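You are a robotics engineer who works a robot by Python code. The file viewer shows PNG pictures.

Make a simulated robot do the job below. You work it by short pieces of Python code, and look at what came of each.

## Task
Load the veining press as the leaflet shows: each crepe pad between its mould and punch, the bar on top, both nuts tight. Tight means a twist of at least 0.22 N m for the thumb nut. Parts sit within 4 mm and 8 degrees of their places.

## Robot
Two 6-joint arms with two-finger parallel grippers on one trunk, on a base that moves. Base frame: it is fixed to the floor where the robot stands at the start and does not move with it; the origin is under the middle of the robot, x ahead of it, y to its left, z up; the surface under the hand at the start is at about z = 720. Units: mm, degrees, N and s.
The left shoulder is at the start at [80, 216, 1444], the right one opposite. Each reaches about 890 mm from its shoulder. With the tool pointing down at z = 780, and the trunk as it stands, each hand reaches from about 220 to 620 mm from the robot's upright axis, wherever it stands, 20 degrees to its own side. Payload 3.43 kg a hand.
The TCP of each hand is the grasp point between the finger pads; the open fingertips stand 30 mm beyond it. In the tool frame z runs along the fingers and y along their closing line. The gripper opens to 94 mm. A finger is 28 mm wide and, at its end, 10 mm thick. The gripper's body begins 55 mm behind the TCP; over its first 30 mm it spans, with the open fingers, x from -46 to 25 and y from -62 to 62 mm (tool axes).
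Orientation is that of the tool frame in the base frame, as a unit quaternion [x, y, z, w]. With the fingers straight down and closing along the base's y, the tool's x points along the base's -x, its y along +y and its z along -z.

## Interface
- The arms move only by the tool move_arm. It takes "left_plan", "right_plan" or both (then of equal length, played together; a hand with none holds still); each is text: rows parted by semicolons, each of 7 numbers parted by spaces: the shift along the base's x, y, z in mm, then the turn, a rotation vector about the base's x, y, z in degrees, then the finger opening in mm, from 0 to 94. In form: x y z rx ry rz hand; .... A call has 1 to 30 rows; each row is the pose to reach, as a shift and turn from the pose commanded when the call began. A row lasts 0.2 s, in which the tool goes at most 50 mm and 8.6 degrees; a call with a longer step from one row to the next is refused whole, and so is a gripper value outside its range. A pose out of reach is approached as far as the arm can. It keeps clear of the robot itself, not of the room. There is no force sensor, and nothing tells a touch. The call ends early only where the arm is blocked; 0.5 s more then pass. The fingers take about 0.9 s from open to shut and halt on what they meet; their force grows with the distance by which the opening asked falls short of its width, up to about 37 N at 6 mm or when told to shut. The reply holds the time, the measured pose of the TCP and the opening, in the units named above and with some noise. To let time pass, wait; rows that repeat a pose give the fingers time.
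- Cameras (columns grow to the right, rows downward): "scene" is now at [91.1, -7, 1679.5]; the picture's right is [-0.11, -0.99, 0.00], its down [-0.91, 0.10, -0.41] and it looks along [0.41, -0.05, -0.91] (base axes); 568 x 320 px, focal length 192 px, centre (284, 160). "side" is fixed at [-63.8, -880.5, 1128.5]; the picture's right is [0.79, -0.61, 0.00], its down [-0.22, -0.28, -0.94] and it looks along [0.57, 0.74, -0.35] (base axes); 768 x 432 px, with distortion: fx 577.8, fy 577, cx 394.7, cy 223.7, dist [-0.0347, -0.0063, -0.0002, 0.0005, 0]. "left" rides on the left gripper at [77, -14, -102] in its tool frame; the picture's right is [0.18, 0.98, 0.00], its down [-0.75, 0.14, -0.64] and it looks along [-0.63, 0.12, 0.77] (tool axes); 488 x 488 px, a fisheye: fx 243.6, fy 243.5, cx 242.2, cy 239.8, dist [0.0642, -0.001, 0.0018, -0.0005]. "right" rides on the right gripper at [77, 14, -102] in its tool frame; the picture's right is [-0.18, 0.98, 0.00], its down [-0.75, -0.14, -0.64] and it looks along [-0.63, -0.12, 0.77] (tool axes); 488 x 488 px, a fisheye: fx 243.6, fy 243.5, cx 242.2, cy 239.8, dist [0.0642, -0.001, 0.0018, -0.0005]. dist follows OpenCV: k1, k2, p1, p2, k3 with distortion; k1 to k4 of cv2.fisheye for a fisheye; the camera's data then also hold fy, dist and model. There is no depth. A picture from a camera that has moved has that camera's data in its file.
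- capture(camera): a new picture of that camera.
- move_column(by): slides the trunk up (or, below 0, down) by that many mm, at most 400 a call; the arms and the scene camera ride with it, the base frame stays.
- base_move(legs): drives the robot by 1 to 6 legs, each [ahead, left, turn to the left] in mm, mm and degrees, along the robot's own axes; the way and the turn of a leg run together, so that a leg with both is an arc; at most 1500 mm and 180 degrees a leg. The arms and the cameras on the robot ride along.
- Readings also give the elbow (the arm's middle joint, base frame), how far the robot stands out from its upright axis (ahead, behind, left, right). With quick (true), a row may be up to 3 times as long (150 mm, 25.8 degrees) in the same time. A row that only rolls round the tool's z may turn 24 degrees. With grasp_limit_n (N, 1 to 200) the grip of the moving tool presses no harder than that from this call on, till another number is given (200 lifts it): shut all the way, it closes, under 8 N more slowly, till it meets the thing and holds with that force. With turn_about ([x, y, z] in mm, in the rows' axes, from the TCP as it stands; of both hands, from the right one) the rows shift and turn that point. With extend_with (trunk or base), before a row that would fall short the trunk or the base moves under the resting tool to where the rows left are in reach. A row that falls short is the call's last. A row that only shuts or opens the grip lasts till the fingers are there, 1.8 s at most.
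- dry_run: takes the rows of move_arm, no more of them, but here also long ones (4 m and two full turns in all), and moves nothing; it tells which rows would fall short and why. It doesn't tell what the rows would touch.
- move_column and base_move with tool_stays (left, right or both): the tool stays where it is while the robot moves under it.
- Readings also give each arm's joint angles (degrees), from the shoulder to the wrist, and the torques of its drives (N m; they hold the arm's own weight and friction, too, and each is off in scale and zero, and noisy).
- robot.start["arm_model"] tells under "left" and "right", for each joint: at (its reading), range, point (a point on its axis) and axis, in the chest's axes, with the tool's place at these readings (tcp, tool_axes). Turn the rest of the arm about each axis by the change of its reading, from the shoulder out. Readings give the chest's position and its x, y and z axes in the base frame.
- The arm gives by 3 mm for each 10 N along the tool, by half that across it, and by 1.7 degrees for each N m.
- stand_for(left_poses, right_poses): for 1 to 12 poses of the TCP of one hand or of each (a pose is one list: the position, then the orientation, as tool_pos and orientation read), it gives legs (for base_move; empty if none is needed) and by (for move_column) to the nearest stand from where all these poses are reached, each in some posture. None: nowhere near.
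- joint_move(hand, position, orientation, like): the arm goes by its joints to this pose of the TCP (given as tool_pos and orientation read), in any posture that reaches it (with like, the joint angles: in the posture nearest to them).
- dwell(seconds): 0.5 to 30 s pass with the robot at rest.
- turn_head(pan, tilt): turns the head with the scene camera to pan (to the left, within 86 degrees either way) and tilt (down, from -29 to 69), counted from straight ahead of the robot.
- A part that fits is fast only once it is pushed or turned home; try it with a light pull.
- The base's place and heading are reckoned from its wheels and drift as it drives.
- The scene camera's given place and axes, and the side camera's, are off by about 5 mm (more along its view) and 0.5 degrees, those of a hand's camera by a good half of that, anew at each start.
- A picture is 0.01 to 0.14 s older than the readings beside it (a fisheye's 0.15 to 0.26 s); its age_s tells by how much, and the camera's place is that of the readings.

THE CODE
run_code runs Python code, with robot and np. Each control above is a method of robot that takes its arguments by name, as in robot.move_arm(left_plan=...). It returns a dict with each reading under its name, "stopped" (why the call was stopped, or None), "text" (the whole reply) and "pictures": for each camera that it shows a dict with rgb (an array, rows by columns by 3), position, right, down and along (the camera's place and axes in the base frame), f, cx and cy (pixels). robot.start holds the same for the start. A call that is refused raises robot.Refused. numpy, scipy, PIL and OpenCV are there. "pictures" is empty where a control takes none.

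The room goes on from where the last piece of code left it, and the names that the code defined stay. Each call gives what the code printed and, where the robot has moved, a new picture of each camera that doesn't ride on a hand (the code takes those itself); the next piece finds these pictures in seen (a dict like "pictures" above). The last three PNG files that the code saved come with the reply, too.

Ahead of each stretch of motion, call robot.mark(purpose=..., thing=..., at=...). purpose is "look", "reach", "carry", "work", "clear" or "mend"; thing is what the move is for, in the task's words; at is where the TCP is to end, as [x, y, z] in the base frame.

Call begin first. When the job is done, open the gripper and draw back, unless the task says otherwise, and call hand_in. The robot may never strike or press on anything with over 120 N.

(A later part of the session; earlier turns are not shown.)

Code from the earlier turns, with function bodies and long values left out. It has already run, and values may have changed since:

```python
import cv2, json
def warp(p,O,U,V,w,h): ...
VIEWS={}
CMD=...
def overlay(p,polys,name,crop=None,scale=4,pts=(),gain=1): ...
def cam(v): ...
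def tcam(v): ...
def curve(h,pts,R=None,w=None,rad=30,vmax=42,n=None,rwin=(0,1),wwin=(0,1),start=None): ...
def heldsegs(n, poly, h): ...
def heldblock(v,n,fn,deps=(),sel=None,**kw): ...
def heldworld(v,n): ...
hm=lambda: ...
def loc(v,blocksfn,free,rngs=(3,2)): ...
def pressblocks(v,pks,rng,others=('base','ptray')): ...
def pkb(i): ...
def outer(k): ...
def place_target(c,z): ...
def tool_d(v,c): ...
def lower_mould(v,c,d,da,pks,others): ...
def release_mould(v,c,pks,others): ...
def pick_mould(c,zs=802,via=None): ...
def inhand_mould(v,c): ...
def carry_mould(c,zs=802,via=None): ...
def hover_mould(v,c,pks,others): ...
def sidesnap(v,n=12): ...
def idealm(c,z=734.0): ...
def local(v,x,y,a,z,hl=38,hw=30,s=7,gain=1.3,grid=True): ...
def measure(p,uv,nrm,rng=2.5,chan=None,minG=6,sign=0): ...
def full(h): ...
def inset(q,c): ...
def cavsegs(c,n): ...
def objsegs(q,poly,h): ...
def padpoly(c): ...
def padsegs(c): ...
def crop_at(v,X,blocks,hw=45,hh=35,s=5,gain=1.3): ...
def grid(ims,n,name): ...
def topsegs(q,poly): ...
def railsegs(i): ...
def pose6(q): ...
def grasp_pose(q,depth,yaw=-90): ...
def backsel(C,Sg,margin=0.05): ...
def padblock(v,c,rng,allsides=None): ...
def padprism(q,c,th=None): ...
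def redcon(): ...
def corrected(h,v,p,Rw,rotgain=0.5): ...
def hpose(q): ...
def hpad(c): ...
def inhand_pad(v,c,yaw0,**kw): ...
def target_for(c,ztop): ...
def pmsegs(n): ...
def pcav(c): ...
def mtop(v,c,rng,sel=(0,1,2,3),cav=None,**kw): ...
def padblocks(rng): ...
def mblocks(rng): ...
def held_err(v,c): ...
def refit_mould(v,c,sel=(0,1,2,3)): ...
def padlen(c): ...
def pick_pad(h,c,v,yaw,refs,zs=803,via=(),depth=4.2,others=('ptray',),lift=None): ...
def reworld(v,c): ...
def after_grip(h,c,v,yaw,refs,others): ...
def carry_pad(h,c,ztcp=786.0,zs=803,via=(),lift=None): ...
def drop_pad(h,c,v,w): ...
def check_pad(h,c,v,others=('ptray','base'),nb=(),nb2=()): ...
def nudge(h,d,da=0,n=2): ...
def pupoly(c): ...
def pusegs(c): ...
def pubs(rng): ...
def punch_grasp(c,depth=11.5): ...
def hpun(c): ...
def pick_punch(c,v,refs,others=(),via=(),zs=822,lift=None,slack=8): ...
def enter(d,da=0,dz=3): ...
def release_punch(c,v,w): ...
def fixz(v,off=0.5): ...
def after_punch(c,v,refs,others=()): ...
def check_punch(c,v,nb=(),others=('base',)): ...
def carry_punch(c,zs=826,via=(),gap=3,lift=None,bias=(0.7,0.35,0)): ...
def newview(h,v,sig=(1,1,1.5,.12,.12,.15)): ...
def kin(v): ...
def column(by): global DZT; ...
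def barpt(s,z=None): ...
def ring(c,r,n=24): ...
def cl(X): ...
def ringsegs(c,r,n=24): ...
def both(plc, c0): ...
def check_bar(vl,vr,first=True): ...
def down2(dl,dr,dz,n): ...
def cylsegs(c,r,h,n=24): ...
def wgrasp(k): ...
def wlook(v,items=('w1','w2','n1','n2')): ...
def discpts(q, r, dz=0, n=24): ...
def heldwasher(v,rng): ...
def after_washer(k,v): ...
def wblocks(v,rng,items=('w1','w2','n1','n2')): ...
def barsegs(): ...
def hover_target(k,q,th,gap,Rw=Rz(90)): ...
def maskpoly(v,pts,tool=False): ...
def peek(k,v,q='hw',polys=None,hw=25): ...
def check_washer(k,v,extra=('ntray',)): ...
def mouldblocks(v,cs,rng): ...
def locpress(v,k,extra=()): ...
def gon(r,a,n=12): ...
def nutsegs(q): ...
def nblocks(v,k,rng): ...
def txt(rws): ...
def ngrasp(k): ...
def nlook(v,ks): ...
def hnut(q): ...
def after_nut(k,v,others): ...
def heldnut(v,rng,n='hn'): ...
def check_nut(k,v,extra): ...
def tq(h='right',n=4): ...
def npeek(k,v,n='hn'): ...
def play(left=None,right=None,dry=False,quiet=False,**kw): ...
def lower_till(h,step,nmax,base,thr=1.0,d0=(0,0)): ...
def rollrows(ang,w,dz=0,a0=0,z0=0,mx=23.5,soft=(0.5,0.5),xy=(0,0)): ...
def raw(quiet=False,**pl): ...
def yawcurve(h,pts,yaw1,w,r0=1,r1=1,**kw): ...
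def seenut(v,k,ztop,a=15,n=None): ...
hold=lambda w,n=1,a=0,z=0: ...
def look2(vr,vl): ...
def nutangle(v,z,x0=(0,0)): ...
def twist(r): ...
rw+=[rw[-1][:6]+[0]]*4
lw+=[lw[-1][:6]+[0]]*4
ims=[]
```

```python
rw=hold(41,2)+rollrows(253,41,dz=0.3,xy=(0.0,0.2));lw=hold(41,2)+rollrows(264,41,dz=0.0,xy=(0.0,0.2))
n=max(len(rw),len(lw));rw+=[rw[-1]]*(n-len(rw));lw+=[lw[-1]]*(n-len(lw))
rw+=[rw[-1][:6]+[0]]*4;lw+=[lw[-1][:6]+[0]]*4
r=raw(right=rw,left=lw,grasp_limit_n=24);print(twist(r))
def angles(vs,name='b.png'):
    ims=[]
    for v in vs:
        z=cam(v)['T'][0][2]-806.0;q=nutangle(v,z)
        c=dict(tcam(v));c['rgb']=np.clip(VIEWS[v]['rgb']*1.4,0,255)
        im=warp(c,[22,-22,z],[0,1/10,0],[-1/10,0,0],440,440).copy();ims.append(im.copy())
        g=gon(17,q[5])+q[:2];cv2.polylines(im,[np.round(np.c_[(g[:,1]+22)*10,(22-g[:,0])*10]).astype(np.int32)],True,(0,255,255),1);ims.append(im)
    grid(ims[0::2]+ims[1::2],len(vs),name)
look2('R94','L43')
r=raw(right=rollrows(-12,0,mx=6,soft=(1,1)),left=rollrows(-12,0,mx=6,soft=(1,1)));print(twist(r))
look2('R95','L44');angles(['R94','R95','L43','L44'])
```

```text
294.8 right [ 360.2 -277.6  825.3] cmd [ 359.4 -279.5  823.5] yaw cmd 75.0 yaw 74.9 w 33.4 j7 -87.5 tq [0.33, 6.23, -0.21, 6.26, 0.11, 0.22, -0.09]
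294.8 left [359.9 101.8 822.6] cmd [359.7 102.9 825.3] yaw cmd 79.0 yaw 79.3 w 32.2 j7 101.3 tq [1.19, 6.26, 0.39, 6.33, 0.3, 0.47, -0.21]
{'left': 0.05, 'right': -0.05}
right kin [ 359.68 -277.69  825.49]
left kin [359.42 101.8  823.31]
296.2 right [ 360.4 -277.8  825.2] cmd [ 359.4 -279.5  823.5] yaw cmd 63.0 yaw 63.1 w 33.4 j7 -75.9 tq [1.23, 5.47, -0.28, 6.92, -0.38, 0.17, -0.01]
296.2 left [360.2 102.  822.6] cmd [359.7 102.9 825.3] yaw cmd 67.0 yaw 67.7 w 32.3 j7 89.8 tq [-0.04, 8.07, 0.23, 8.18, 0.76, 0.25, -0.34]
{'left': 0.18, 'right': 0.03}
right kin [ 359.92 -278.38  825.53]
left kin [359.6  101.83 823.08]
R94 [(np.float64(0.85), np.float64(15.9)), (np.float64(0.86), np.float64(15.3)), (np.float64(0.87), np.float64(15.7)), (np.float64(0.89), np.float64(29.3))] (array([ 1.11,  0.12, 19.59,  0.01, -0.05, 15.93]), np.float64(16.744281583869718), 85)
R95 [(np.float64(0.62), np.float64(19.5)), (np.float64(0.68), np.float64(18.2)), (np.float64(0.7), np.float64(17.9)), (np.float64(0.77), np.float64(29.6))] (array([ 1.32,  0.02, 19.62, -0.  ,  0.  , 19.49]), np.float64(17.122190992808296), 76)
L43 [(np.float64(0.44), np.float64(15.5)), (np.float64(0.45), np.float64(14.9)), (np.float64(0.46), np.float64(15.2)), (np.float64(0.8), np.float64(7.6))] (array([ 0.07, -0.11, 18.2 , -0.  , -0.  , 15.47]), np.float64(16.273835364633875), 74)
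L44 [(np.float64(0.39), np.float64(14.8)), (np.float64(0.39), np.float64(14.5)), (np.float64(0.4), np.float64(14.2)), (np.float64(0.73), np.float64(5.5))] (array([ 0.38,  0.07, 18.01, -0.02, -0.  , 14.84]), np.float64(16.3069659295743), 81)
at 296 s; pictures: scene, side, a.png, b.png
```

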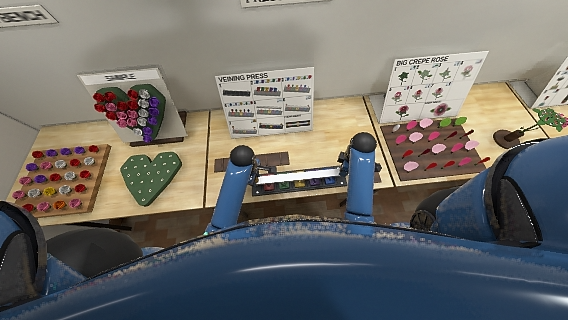

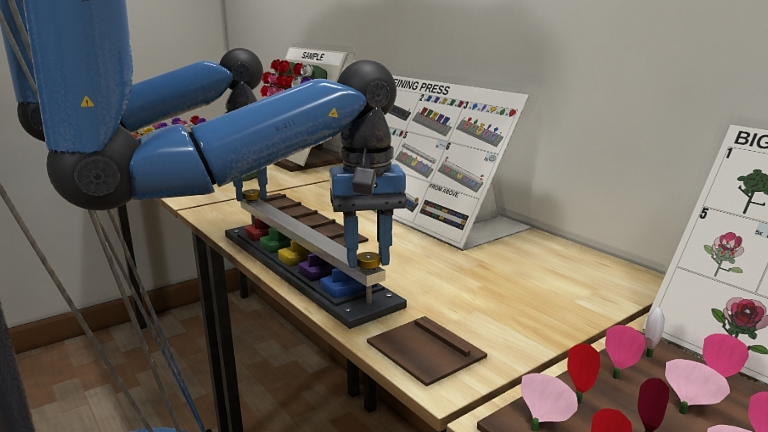

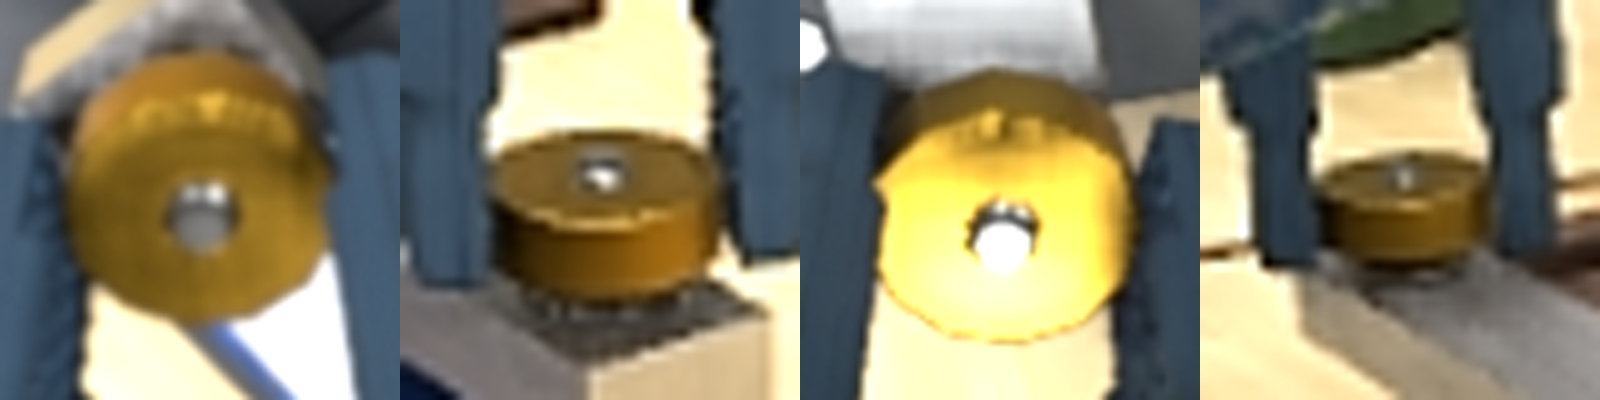

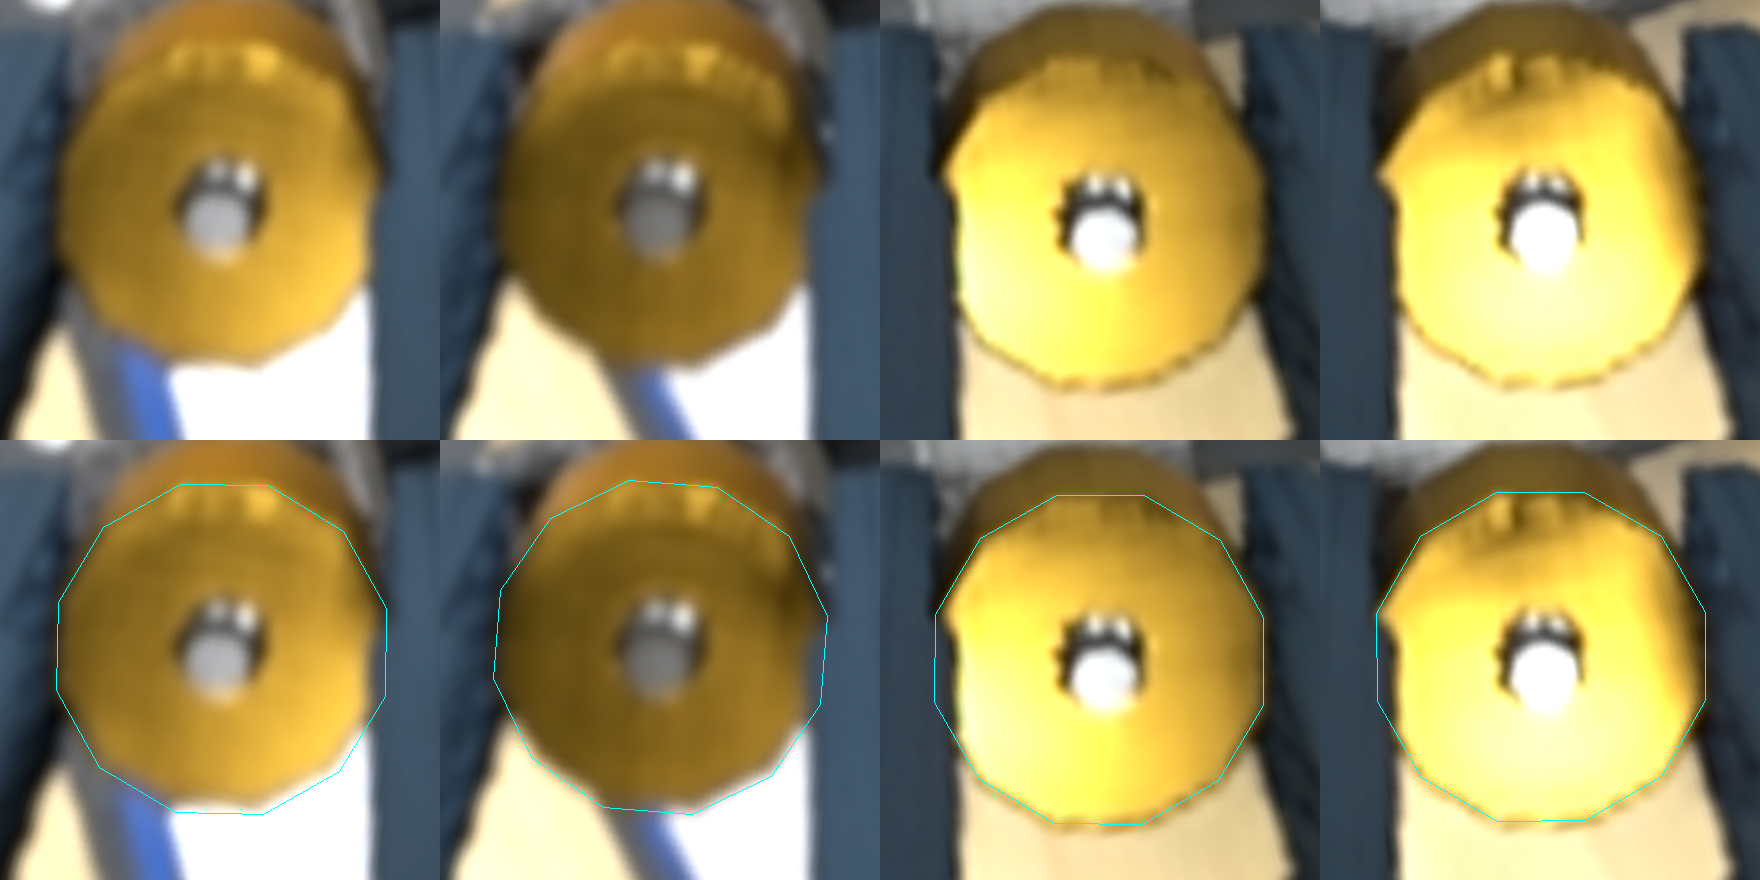

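```python
for i in range(4):
    r=raw(right=rollrows(-25,0,dz=-0.09,mx=13,soft=(1,1)));tw=twist(r);print(tw)
    if tw['right']>0.14: break
look2('R96','L45');angles(['R95','R96','L44','L45'])
```

```text
297.2 right [ 360.6 -278.   825.1] cmd [ 359.4 -279.5  823.4] yaw cmd 38.0 yaw 38.2 w 33.4 j7 -51.0 tq [0.77, 3.36, -0.27, 5.54, -0.65, -0.6, 0.14]
{'left': 0.15, 'right': 0.18}
right kin [ 360.11 -278.94  825.31]
left kin [359.46 101.79 823.14]
R95 [(np.float64(0.62), np.float64(19.5)), (np.float64(0.68), np.float64(18.2)), (np.float64(0.7), np.float64(17.9)), (np.float64(0.77), np.float64(29.6))] (array([ 1.32,  0.02, 19.62, -0.  ,  0.  , 19.49]), np.float64(17.122190992808296), 76)
R96 [(np.float64(0.49), np.float64(15.2)), (np.float64(0.49), np.float64(15.0)), (np.float64(0.51), np.float64(15.5)), (np.float64(0.78), np.float64(8.4))] (array([ 1.59,  0.01, 19.43, -0.01, -0.01, 15.19]), np.float64(16.95132247231571), 80)
L44 [(np.float64(0.39), np.float64(14.8)), (np.float64(0.39), np.float64(14.5)), (np.float64(0.4), np.float64(14.2)), (np.float64(0.73), np.float64(5.5))] (array([ 0.38,  0.07, 18.01, -0.02, -0.  , 14.84]), np.float64(16.3069659295743), 81)
L45 [(np.float64(0.36), np.float64(15.0)), (np.float64(0.37), np.float64(14.7)), (np.float64(0.37), np.float64(14.4)), (np.float64(0.69), np.float64(4.6))] (array([ 0.38,  0.07, 18.07, -0.02, -0.01, 14.99]), np.float64(16.29522907768956), 81)
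at 297 s; pictures: scene, side, a.png, b.png
```

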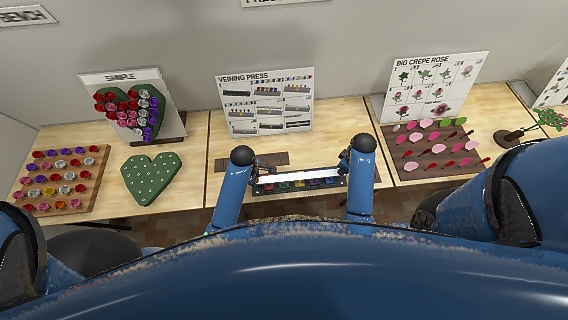

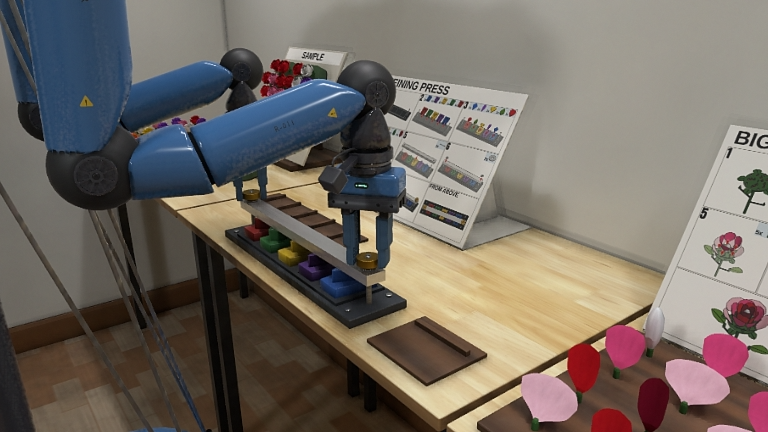

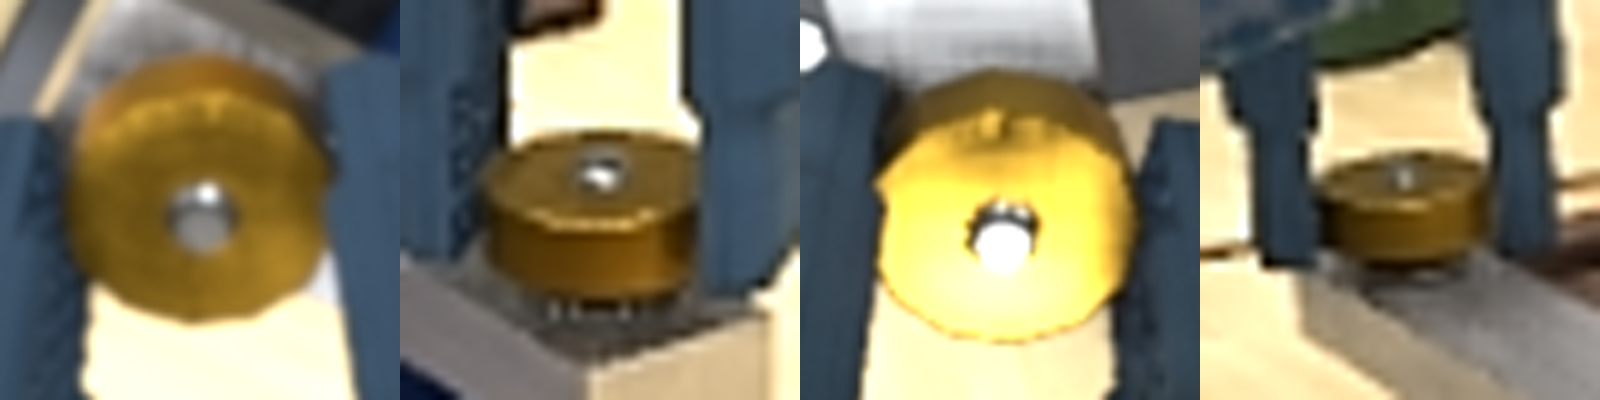

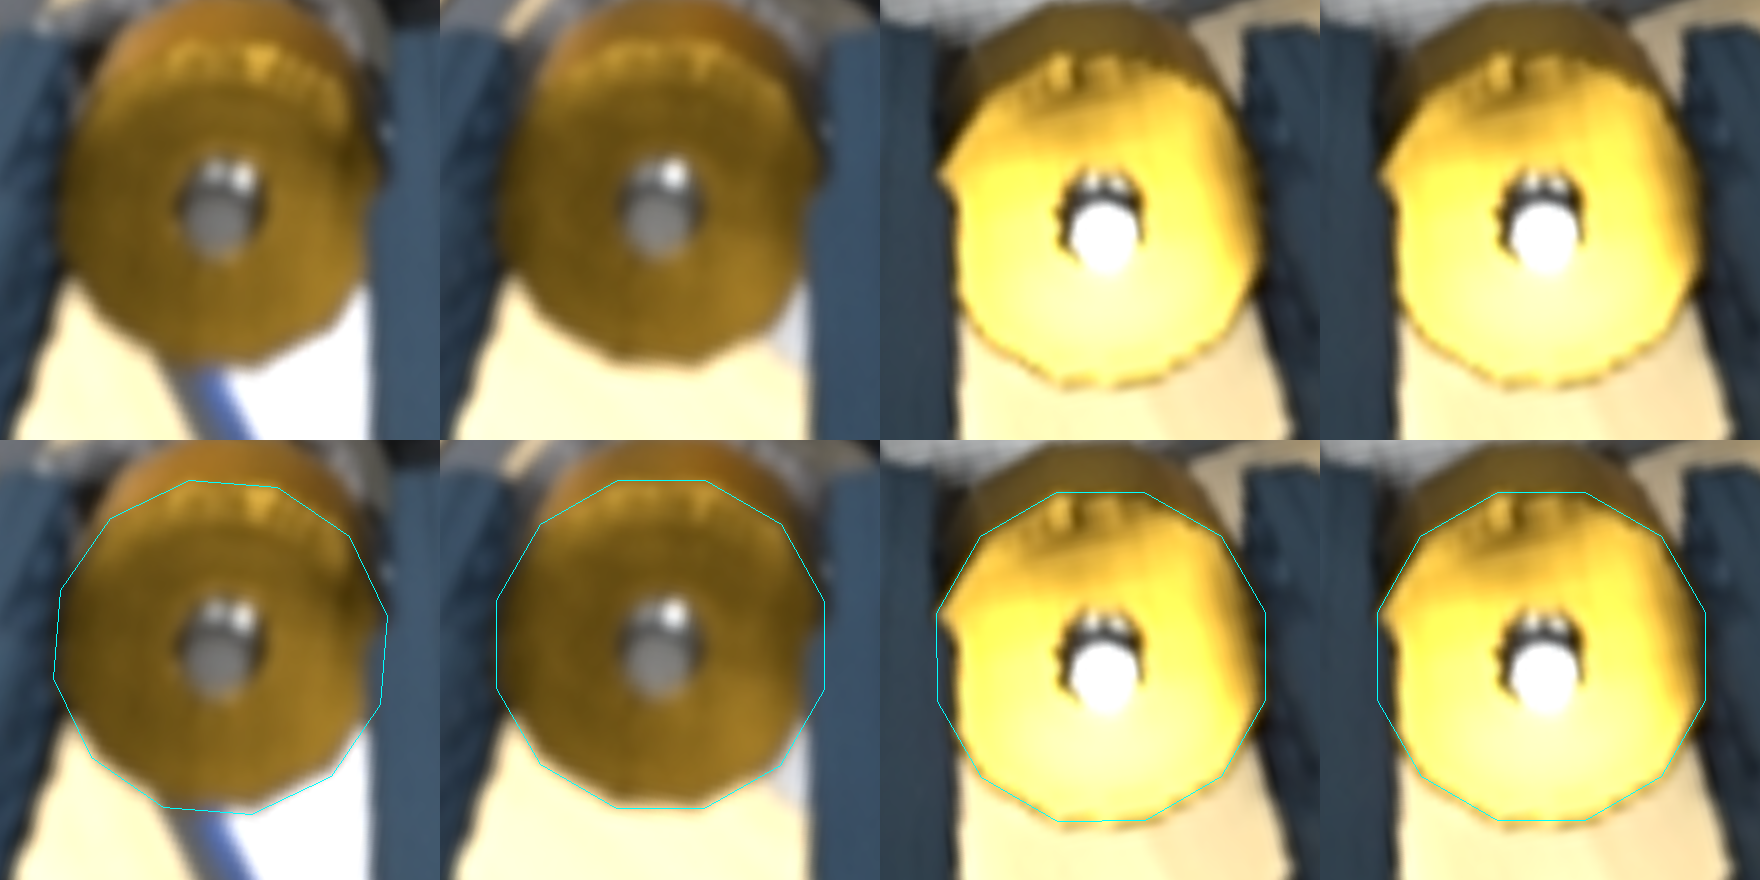

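```python
todo=['right','left']
for i in range(4):
    r=raw(**{h:rollrows(-20,0,dz=-0.07,mx=10.1,soft=(1,1)) for h in todo});tw=twist(r);print(tw)
    todo=[h for h in todo if tw[h]<0.35]
    if not todo: break
look2('R97','L46');angles(['R96','R97','L45','L46'])
```

```text
298.0 right [ 360.6 -279.4  825.7] cmd [ 359.4 -279.5  823.3] yaw cmd 18.0 yaw 18.4 w 33.4 j7 -31.1 tq [-0.14, 3.22, -0.29, 5.19, 0.45, -0.94, 0.15]
298.0 left [360.6 100.9 823.8] cmd [359.7 102.9 825.2] yaw cmd 47.0 yaw 47.0 w 33.3 j7 69.4 tq [1.15, 8.15, 0.47, 6.9, 0.29, 0.47, -0.29]
{'left': 0.13, 'right': 0.19}
299.0 right [ 360.8 -279.7  825.6] cmd [ 359.4 -279.5  823.3] yaw cmd -2.0 yaw -1.8 w 33.4 j7 -10.8 tq [-0.52, 4.03, -0.25, 5.44, 0.59, -0.44, 0.15]
299.0 left [359.3 101.3 825.1] cmd [359.7 102.9 825.1] yaw cmd 27.0 yaw 27.8 w 31.2 j7 50.0 tq [0.61, 8.02, 0.4, 6.73, 0.12, 0.0, -0.48]
{'left': 0.32, 'right': 0.19}
300.0 right [ 360.3 -279.7  825.1] cmd [ 359.4 -279.5  823.2] yaw cmd -22.0 yaw -21.6 w 33.4 j7 9.1 tq [-0.99, 4.2, -0.24, 6.23, 0.96, -0.37, 0.18]
300.0 left [359.6 101.2 825.2] cmd [359.7 102.9 825. ] yaw cmd 7.0 yaw 7.2 w 33.5 j7 29.4 tq [0.92, 5.06, 0.29, 5.92, -0.02, -0.6, -0.32]
{'left': 0.16, 'right': 0.22}
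301.2 right [ 358.1 -278.   825. ] cmd [ 359.4 -279.5  823.1] yaw cmd -42.0 yaw -41.9 w 32.7 j7 29.1 tq [-0.24, 4.71, -0.29, 6.08, 0.72, 0.16, 0.04]
301.2 left [359.1 101.1 825.4] cmd [359.7 102.9 825. ] yaw cmd -13.0 yaw -13.3 w 30.9 j7 9.1 tq [1.93, 8.89, 0.24, 7.0, 0.27, 0.44, -0.22]
{'left': 0.06, 'right': 0.08}
right kin [ 358.9  -278.67  824.66]
left kin [358.71 101.21 825.44]
R96 [(np.float64(0.49), np.float64(15.2)), (np.float64(0.49), np.float64(15.0)), (np.float64(0.51), np.float64(15.5)), (np.float64(0.78), np.float64(8.4))] (array([ 1.59,  0.01, 19.43, -0.01, -0.01, 15.19]), np.float64(16.95132247231571), 80)
R97 [(np.float64(0.53), np.float64(4.0)), (np.float64(0.54), np.float64(4.3)), (np.float64(0.54), np.float64(3.7)), (np.float64(0.55), np.float64(3.8))] (array([-0.64,  0.35, 18.86, -0.03, -0.01,  4.  ]), np.float64(16.576510042772824), 72)
L45 [(np.float64(0.36), np.float64(15.0)), (np.float64(0.37), np.float64(14.7)), (np.float64(0.37), np.float64(14.4)), (np.float64(0.69), np.float64(4.6))] (array([ 0.38,  0.07, 18.07, -0.02, -0.01, 14.99]), np.float64(16.29522907768956), 81)
L46 [(np.float64(0.31), np.float64(24.3)), (np.float64(0.31), np.float64(24.1)), (np.float64(0.35), np.float64(23.9)), (np.float64(0.43), np.float64(26.6))] (array([-1.49, -0.08, 19.85, -0.  ,  0.  , -5.74]), np.float64(17.07851760174929), 55)
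at 301 s; pictures: scene, side, a.png, b.png
```

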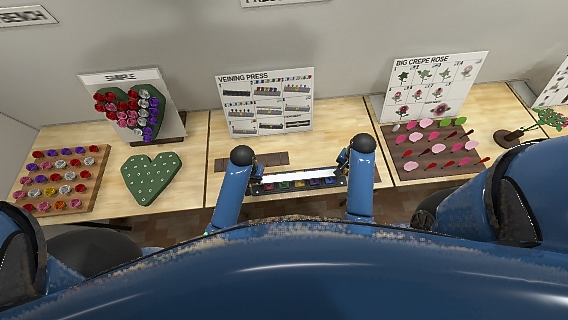

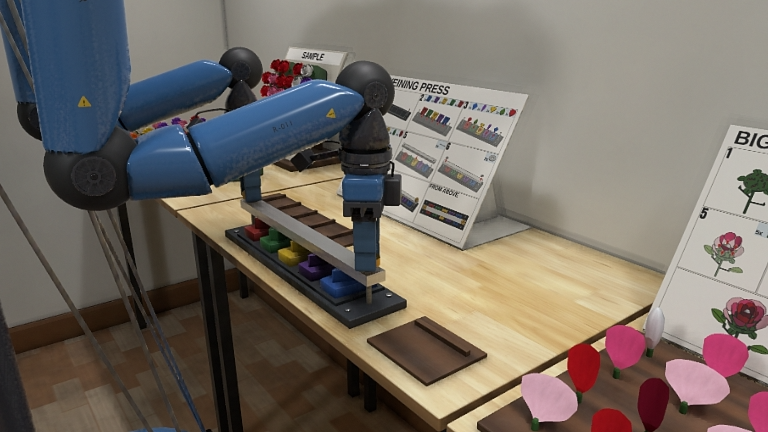

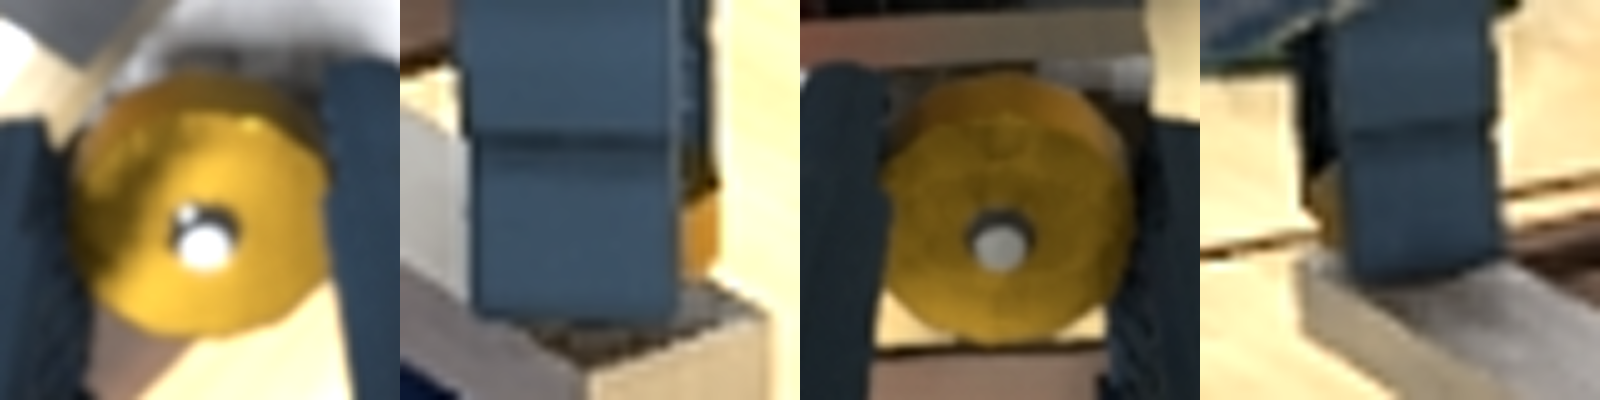

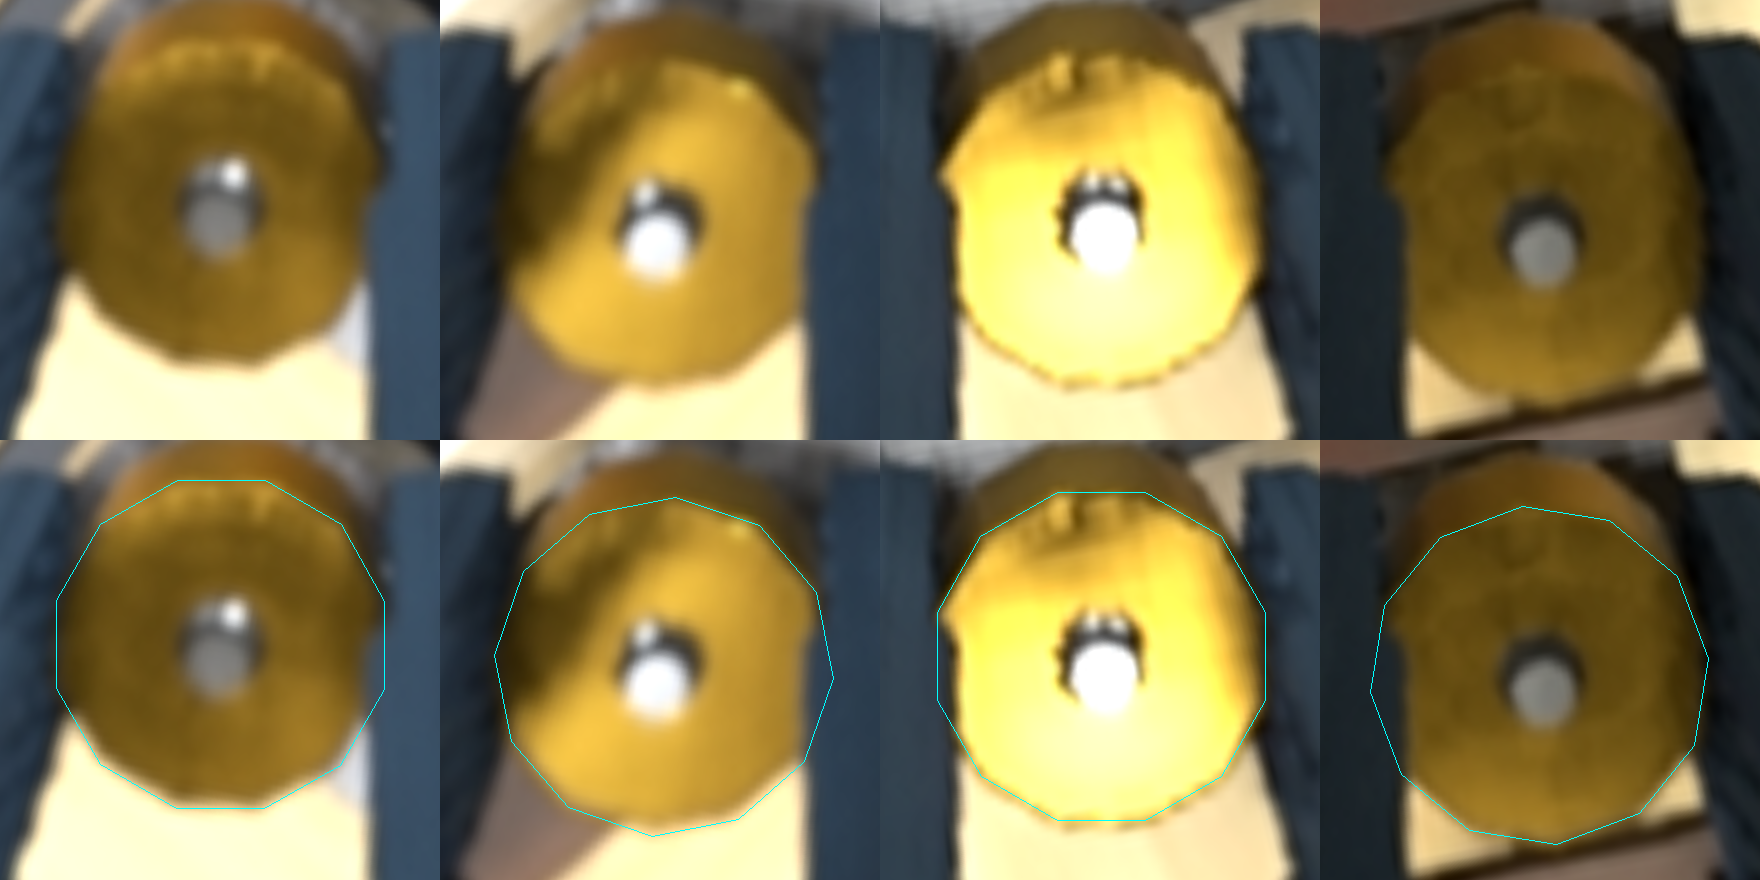

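```python
r=raw(right=hold(0,2),left=hold(0,2),grasp_limit_n=200);print(twist(r))
look2('R98','L47')
step={'right':10,'left':4};todo=['right','left']
for i in range(3):
    r=raw(**{h:rollrows(-step[h],0,mx=step[h]/2+.01,soft=(1,1)) for h in todo});tw=twist(r);print(tw)
    todo=[h for h in todo if tw[h]<0.36]
    if not todo: break
look2('R99','L48');angles(['R98','R99','L47','L48'])
```

```text
301.9 right [ 358.  -277.9  825. ] cmd [ 359.4 -279.5  823.1] yaw cmd -42.0 yaw -41.9 w 32.3 j7 29.2 tq [-0.77, 4.61, -0.29, 5.92, 0.74, 0.11, 0.03]
301.9 left [359.1 101.  825.4] cmd [359.7 102.9 825. ] yaw cmd -13.0 yaw -13.3 w 30.8 j7 9.0 tq [1.68, 8.96, 0.41, 7.23, 0.42, 0.56, -0.27]
{'left': 0.11, 'right': 0.07}
right kin [ 359.06 -278.59  824.86]
left kin [358.6  101.21 825.46]
302.7 right [ 358.3 -277.6  824.8] cmd [ 359.4 -279.5  823.1] yaw cmd -52.0 yaw -52.0 w 30.9 j7 39.4 tq [-1.06, 5.85, -0.21, 6.25, 0.95, 0.17, -0.09]
302.7 left [359.6 100.9 825.4] cmd [359.7 102.9 825. ] yaw cmd -17.0 yaw -15.7 w 30.8 j7 6.6 tq [0.94, 7.79, 0.3, 6.34, 0.41, 0.53, -0.9]
{'left': 0.74, 'right': -0.05}
303.5 right [ 359.3 -278.1  825.1] cmd [ 359.4 -279.5  823.1] yaw cmd -62.0 yaw -61.6 w 30.9 j7 49.2 tq [-0.83, 5.79, -0.24, 6.95, 0.73, -0.09, 0.24]
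{'left': 0.41, 'right': 0.28}
304.2 right [ 359.5 -278.1  825.1] cmd [ 359.4 -279.5  823.1] yaw cmd -72.0 yaw -71.6 w 30.9 j7 59.0 tq [-0.66, 5.16, -0.24, 6.3, 0.77, -0.27, 0.25]
{'left': 0.37, 'right': 0.29}
right kin [ 359.53 -278.19  825.12]
left kin [359.19 101.   825.08]
R98 [(np.float64(0.56), np.float64(4.6)), (np.float64(0.58), np.float64(3.9)), (np.float64(0.58), np.float64(3.6)), (np.float64(0.59), np.float64(2.8))] (array([-0.71,  0.33, 19.01, -0.03, -0.02,  4.63]), np.float64(16.633819143266308), 78)
R99 [(np.float64(0.22), np.float64(22.6)), (np.float64(0.22), np.float64(22.5)), (np.float64(0.22), np.float64(22.9)), (np.float64(0.37), np.float64(26.3))] (array([-1.32, -0.12, 19.23,  0.  , -0.  , 22.64]), np.float64(16.28492278770358), 74)
L47 [(np.float64(0.64), np.float64(24.2)), (np.float64(0.71), np.float64(24.0)), (np.float64(0.71), np.float64(24.3)), (np.float64(0.78), np.float64(1.6))] (array([-1.5 , -0.08, 19.86, -0.  ,  0.  , -5.79]), np.float64(17.133475080006065), 62)
L48 [(np.float64(0.31), np.float64(22.3)), (np.float64(0.35), np.float64(22.7)), (np.float64(0.39), np.float64(23.2)), (np.float64(0.8), np.float64(0.9))] (array([-0.77, -0.01, 19.56,  0.  , -0.  , 22.3 ]), np.float64(17.125667451016614), 57)
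at 304 s; pictures: scene, side, a.png, b.png
```

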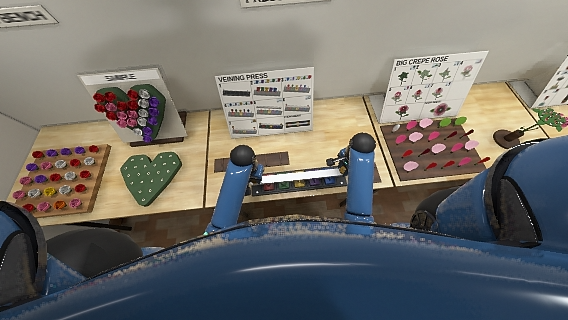

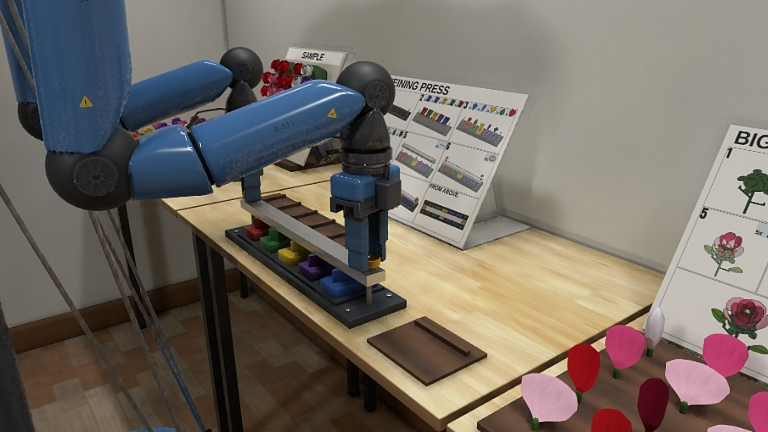

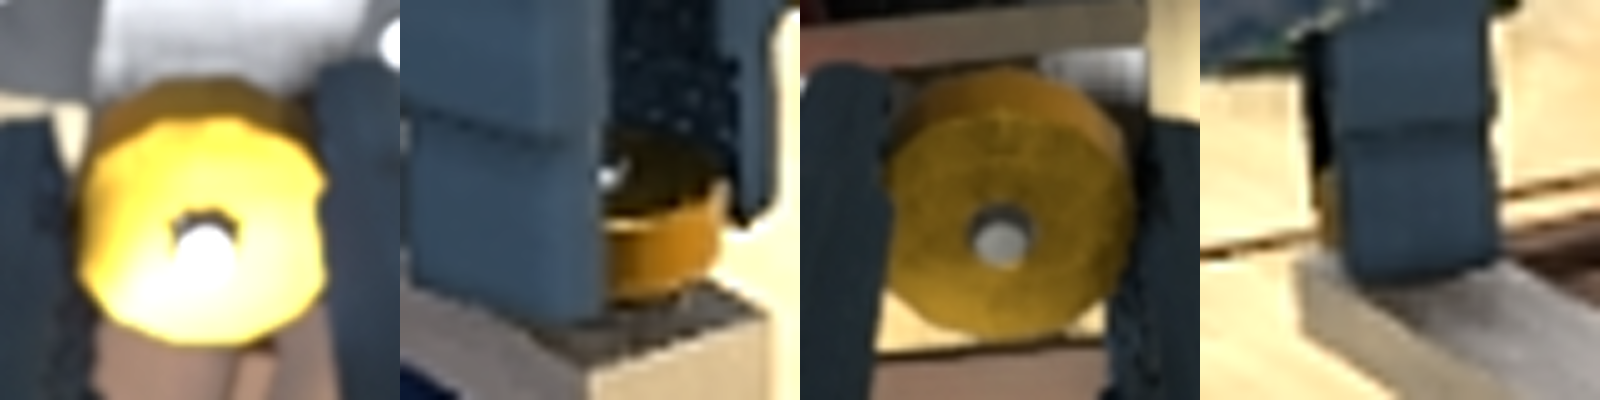

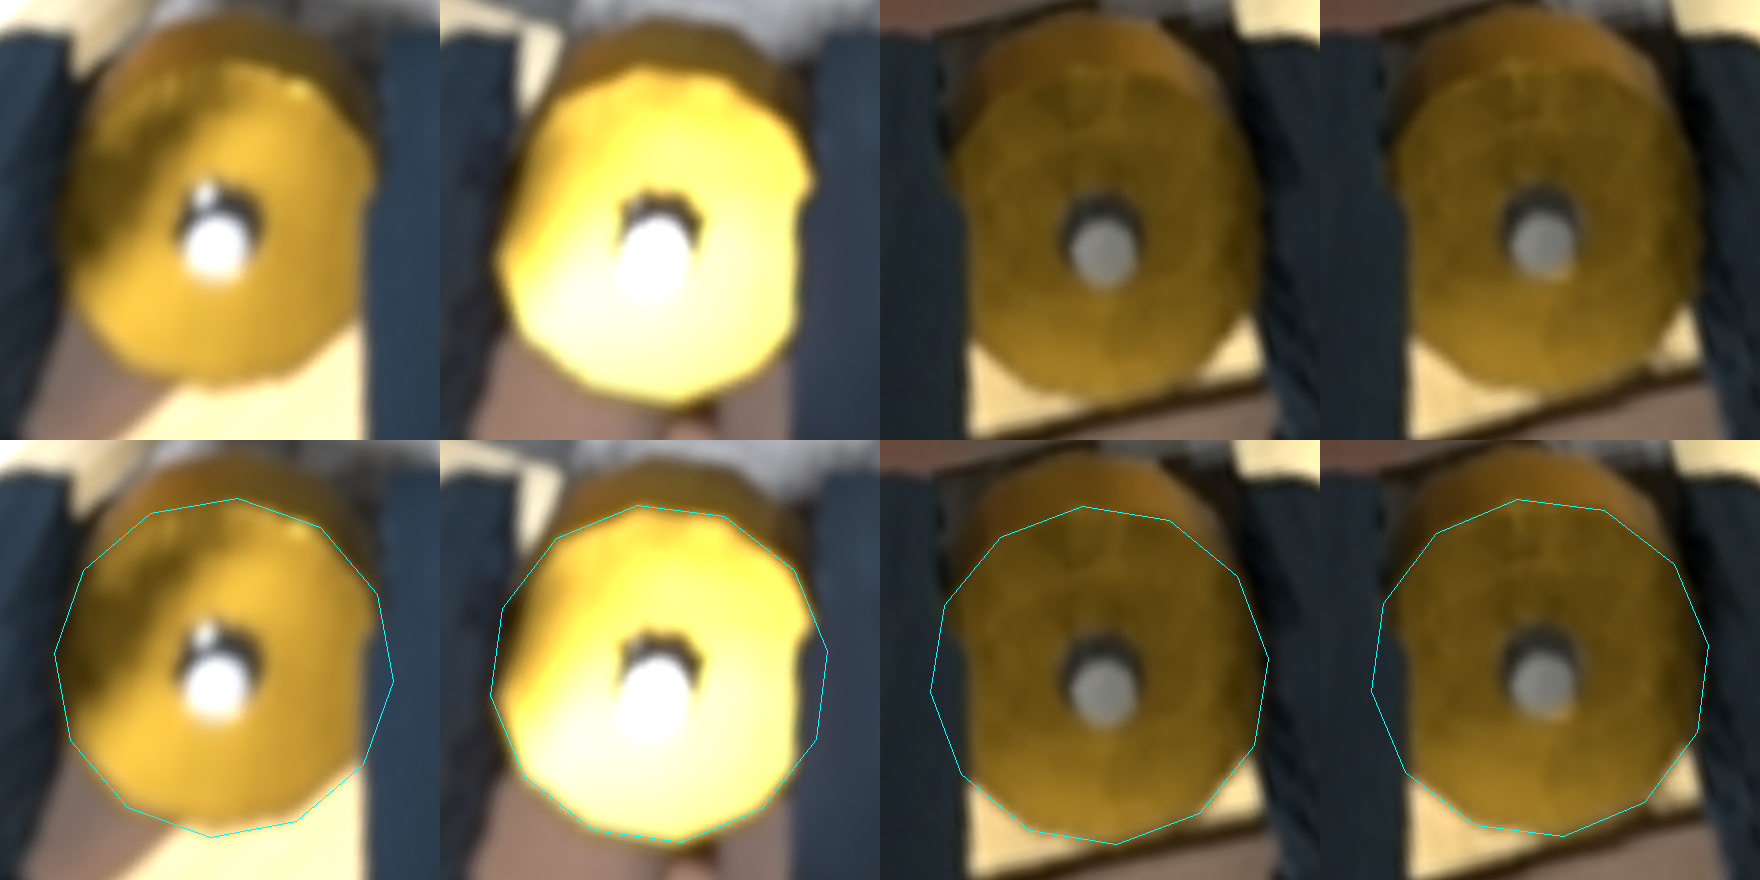

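```python
for i in range(6):
    r=raw(right=rollrows(-15,0,dz=-0.05,mx=7.6,soft=(1,1)),grasp_limit_n=28);tw=twist(r);print(tw)
    if tw['right']>0.40 or r['right_grip_width']>31.5: break
look2('R100','L49');angles(['R99','R100','L48','L49'])
```

```text
304.9 right [ 359.8 -277.9  825.1] cmd [ 359.4 -279.5  823.1] yaw cmd -87.0 yaw -86.5 w 30.9 j7 74.1 tq [-0.82, 3.37, -0.31, 6.44, 0.65, -0.65, 0.27]
{'left': 0.33, 'right': 0.31}
305.7 right [ 361.  -278.2  824.8] cmd [ 359.4 -279.5  823. ] yaw cmd -102.0 yaw -101.4 w 30.9 j7 89.2 tq [-0.54, 2.7, -0.28, 5.56, 0.59, -0.67, 0.31]
{'left': 0.44, 'right': 0.35}
306.5 right [ 361.3 -278.4  824.7] cmd [ 359.4 -279.5  823. ] yaw cmd -117.0 yaw -116.4 w 30.9 j7 103.8 tq [1.04, 3.12, -0.33, 5.8, -0.72, -0.35, 0.37]
{'left': 0.41, 'right': 0.41}
right kin [ 360.87 -277.86  824.74]
left kin [358.91 100.9  825.58]
R99 [(np.float64(0.22), np.float64(22.6)), (np.float64(0.22), np.float64(22.5)), (np.float64(0.22), np.float64(22.9)), (np.float64(0.37), np.float64(26.3))] (array([-1.32, -0.12, 19.23,  0.  , -0.  , 22.64]), np.float64(16.28492278770358), 74)
R100 [(np.float64(0.59), np.float64(24.6)), (np.float64(0.59), np.float64(24.8)), (np.float64(0.6), np.float64(25.0)), (np.float64(0.61), np.float64(25.0))] (array([-0.94, -0.08, 18.89,  0.02,  0.  , 24.6 ]), np.float64(16.595144204090435), 72)
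L48 [(np.float64(0.31), np.float64(22.3)), (np.float64(0.35), np.float64(22.7)), (np.float64(0.39), np.float64(23.2)), (np.float64(0.8), np.float64(0.9))] (array([-0.77, -0.01, 19.56,  0.  , -0.  , 22.3 ]), np.float64(17.125667451016614), 57)
L49 [(np.float64(0.54), np.float64(23.4)), (np.float64(0.54), np.float64(23.5)), (np.float64(0.55), np.float64(23.1)), (np.float64(0.82), np.float64(28.6))] (array([-1.09,  0.01, 19.96, -0.01, -0.01, 23.38]), np.float64(17.19477080916083), 58)
at 306 s; pictures: scene, side, a.png, b.png
```

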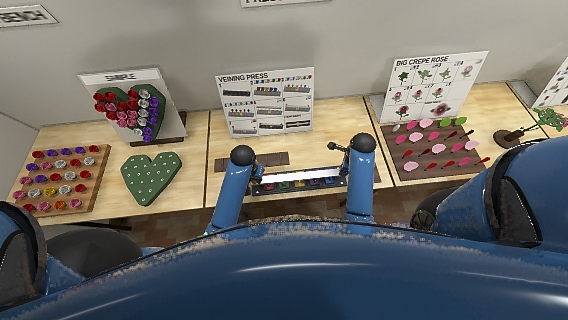

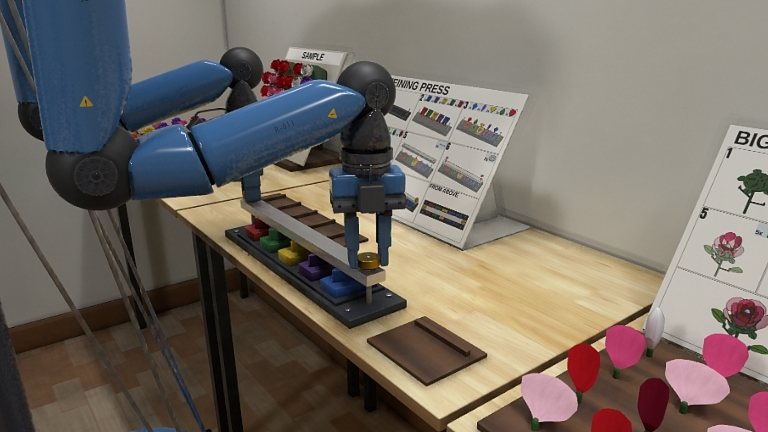

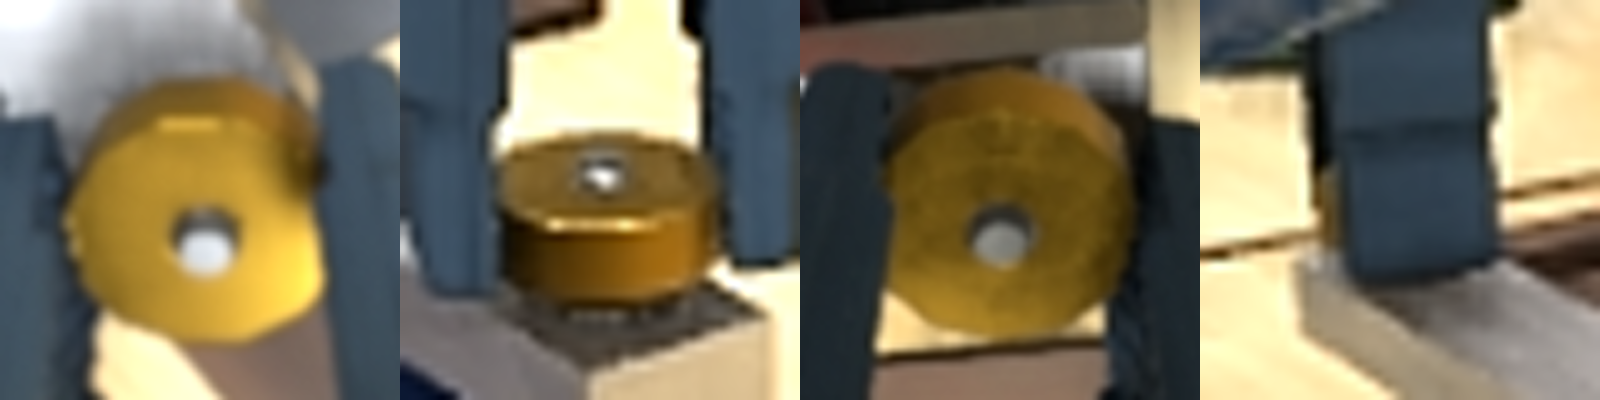

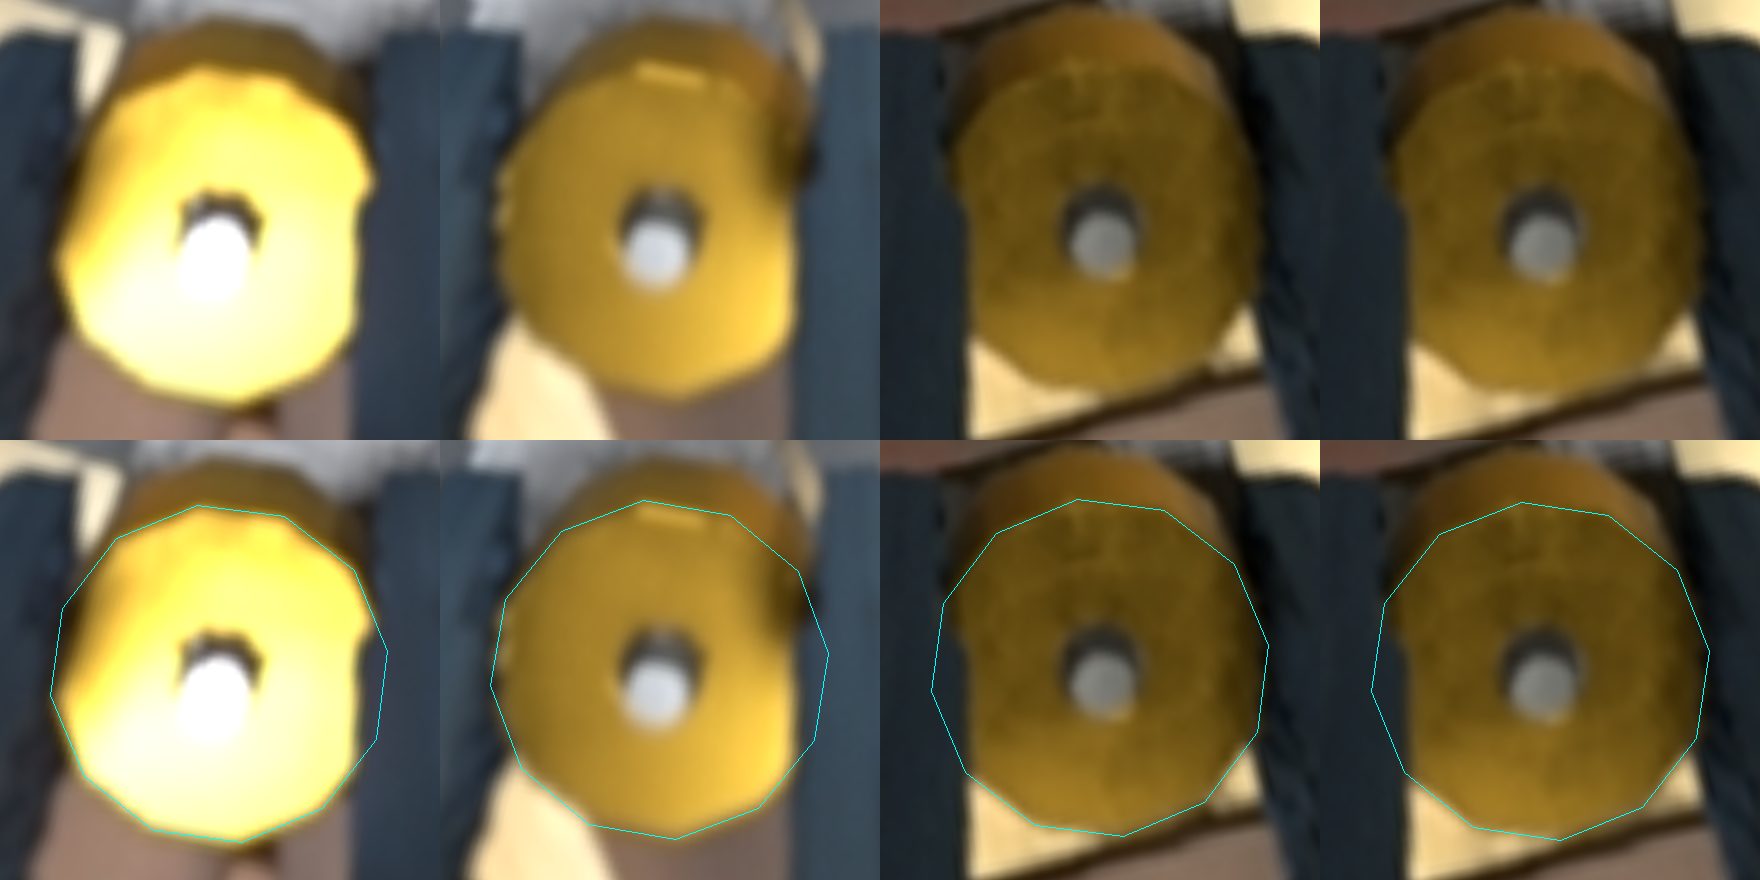

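```python
pr=np.array([425,-370,885.]);pl_=np.array([425,215,885.])
robot.mark(purpose='clear',thing='thumb nuts',at=list(pr))
p0=CMD['right']['p'];q0=CMD['left']['p']
def away(h,p1):
    p0=CMD[h]['p'];st=dict(p=p0,R=CMD[h]['R'],w=50)
    return [[0,0,0,0,0,0,50]]*2+[[*(p[0]-p0),0,0,0,50] for p in curve(h,[[p0[0],p0[1],856],p1],rad=10,vmax=30,n=9,start=st)]
rw=away('right',pr);lw=away('left',pl_)
print(np.round(np.array(rw)[:,:3]+p0),np.round(np.array(lw)[:,:3]+q0))
tx=robot.dry_run(right_plan=txt(rw),left_plan=txt(lw))['text'];print(tx)
if 'every row is in reach' in tx:
    r=raw(right=rw,left=lw)
    sidesnap('DF');D=cam('DF');overlay(D,[],'a.png',(215,170,425,335),6,gain=1.3)
    newview('right','R101');newview('left','L50')
    grid([overlay(cam('R101'),[],None,None,1.6),overlay(cam('L50'),[],None,None,1.6)],2,'b.png')
```

```text
[[ 359. -279.  823.]
 [ 359. -279.  823.]
 [ 359. -279.  829.]
 [ 359. -279.  844.]
 [ 368. -291.  860.]
 [ 381. -310.  866.]
 [ 395. -328.  872.]
 [ 408. -347.  877.]
 [ 418. -361.  882.]
 [ 424. -368.  884.]
 [ 425. -370.  885.]] [[360. 103. 825.]
 [360. 103. 825.]
 [360. 103. 831.]
 [360. 103. 848.]
 [370. 121. 861.]
 [383. 143. 866.]
 [396. 165. 872.]
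 [409. 187. 878.]
 [419. 204. 882.]
 [424. 213. 884.]
 [425. 215. 885.]]
left hand would fall short: row 8, 9, 10, 11 (row 8: joint 5 at its end (1 is at the shoulder); short by 28.0 mm and 0.0 degrees; the last pose is in reach with the trunk moved by 50.0 mm; with extend_with the robot looks for a place from which the rows are in reach)
right hand would fall short: row 7, 8, 9, 10, 11 (row 7: joint 5 at its end (1 is at the shoulder); short by 12.0 mm and 0.0 degrees; the last pose is in reach with the trunk moved by 50.0 mm; with extend_with the robot looks for a place from which the rows are in reach)
at 306 s; pictures: scene, side
```

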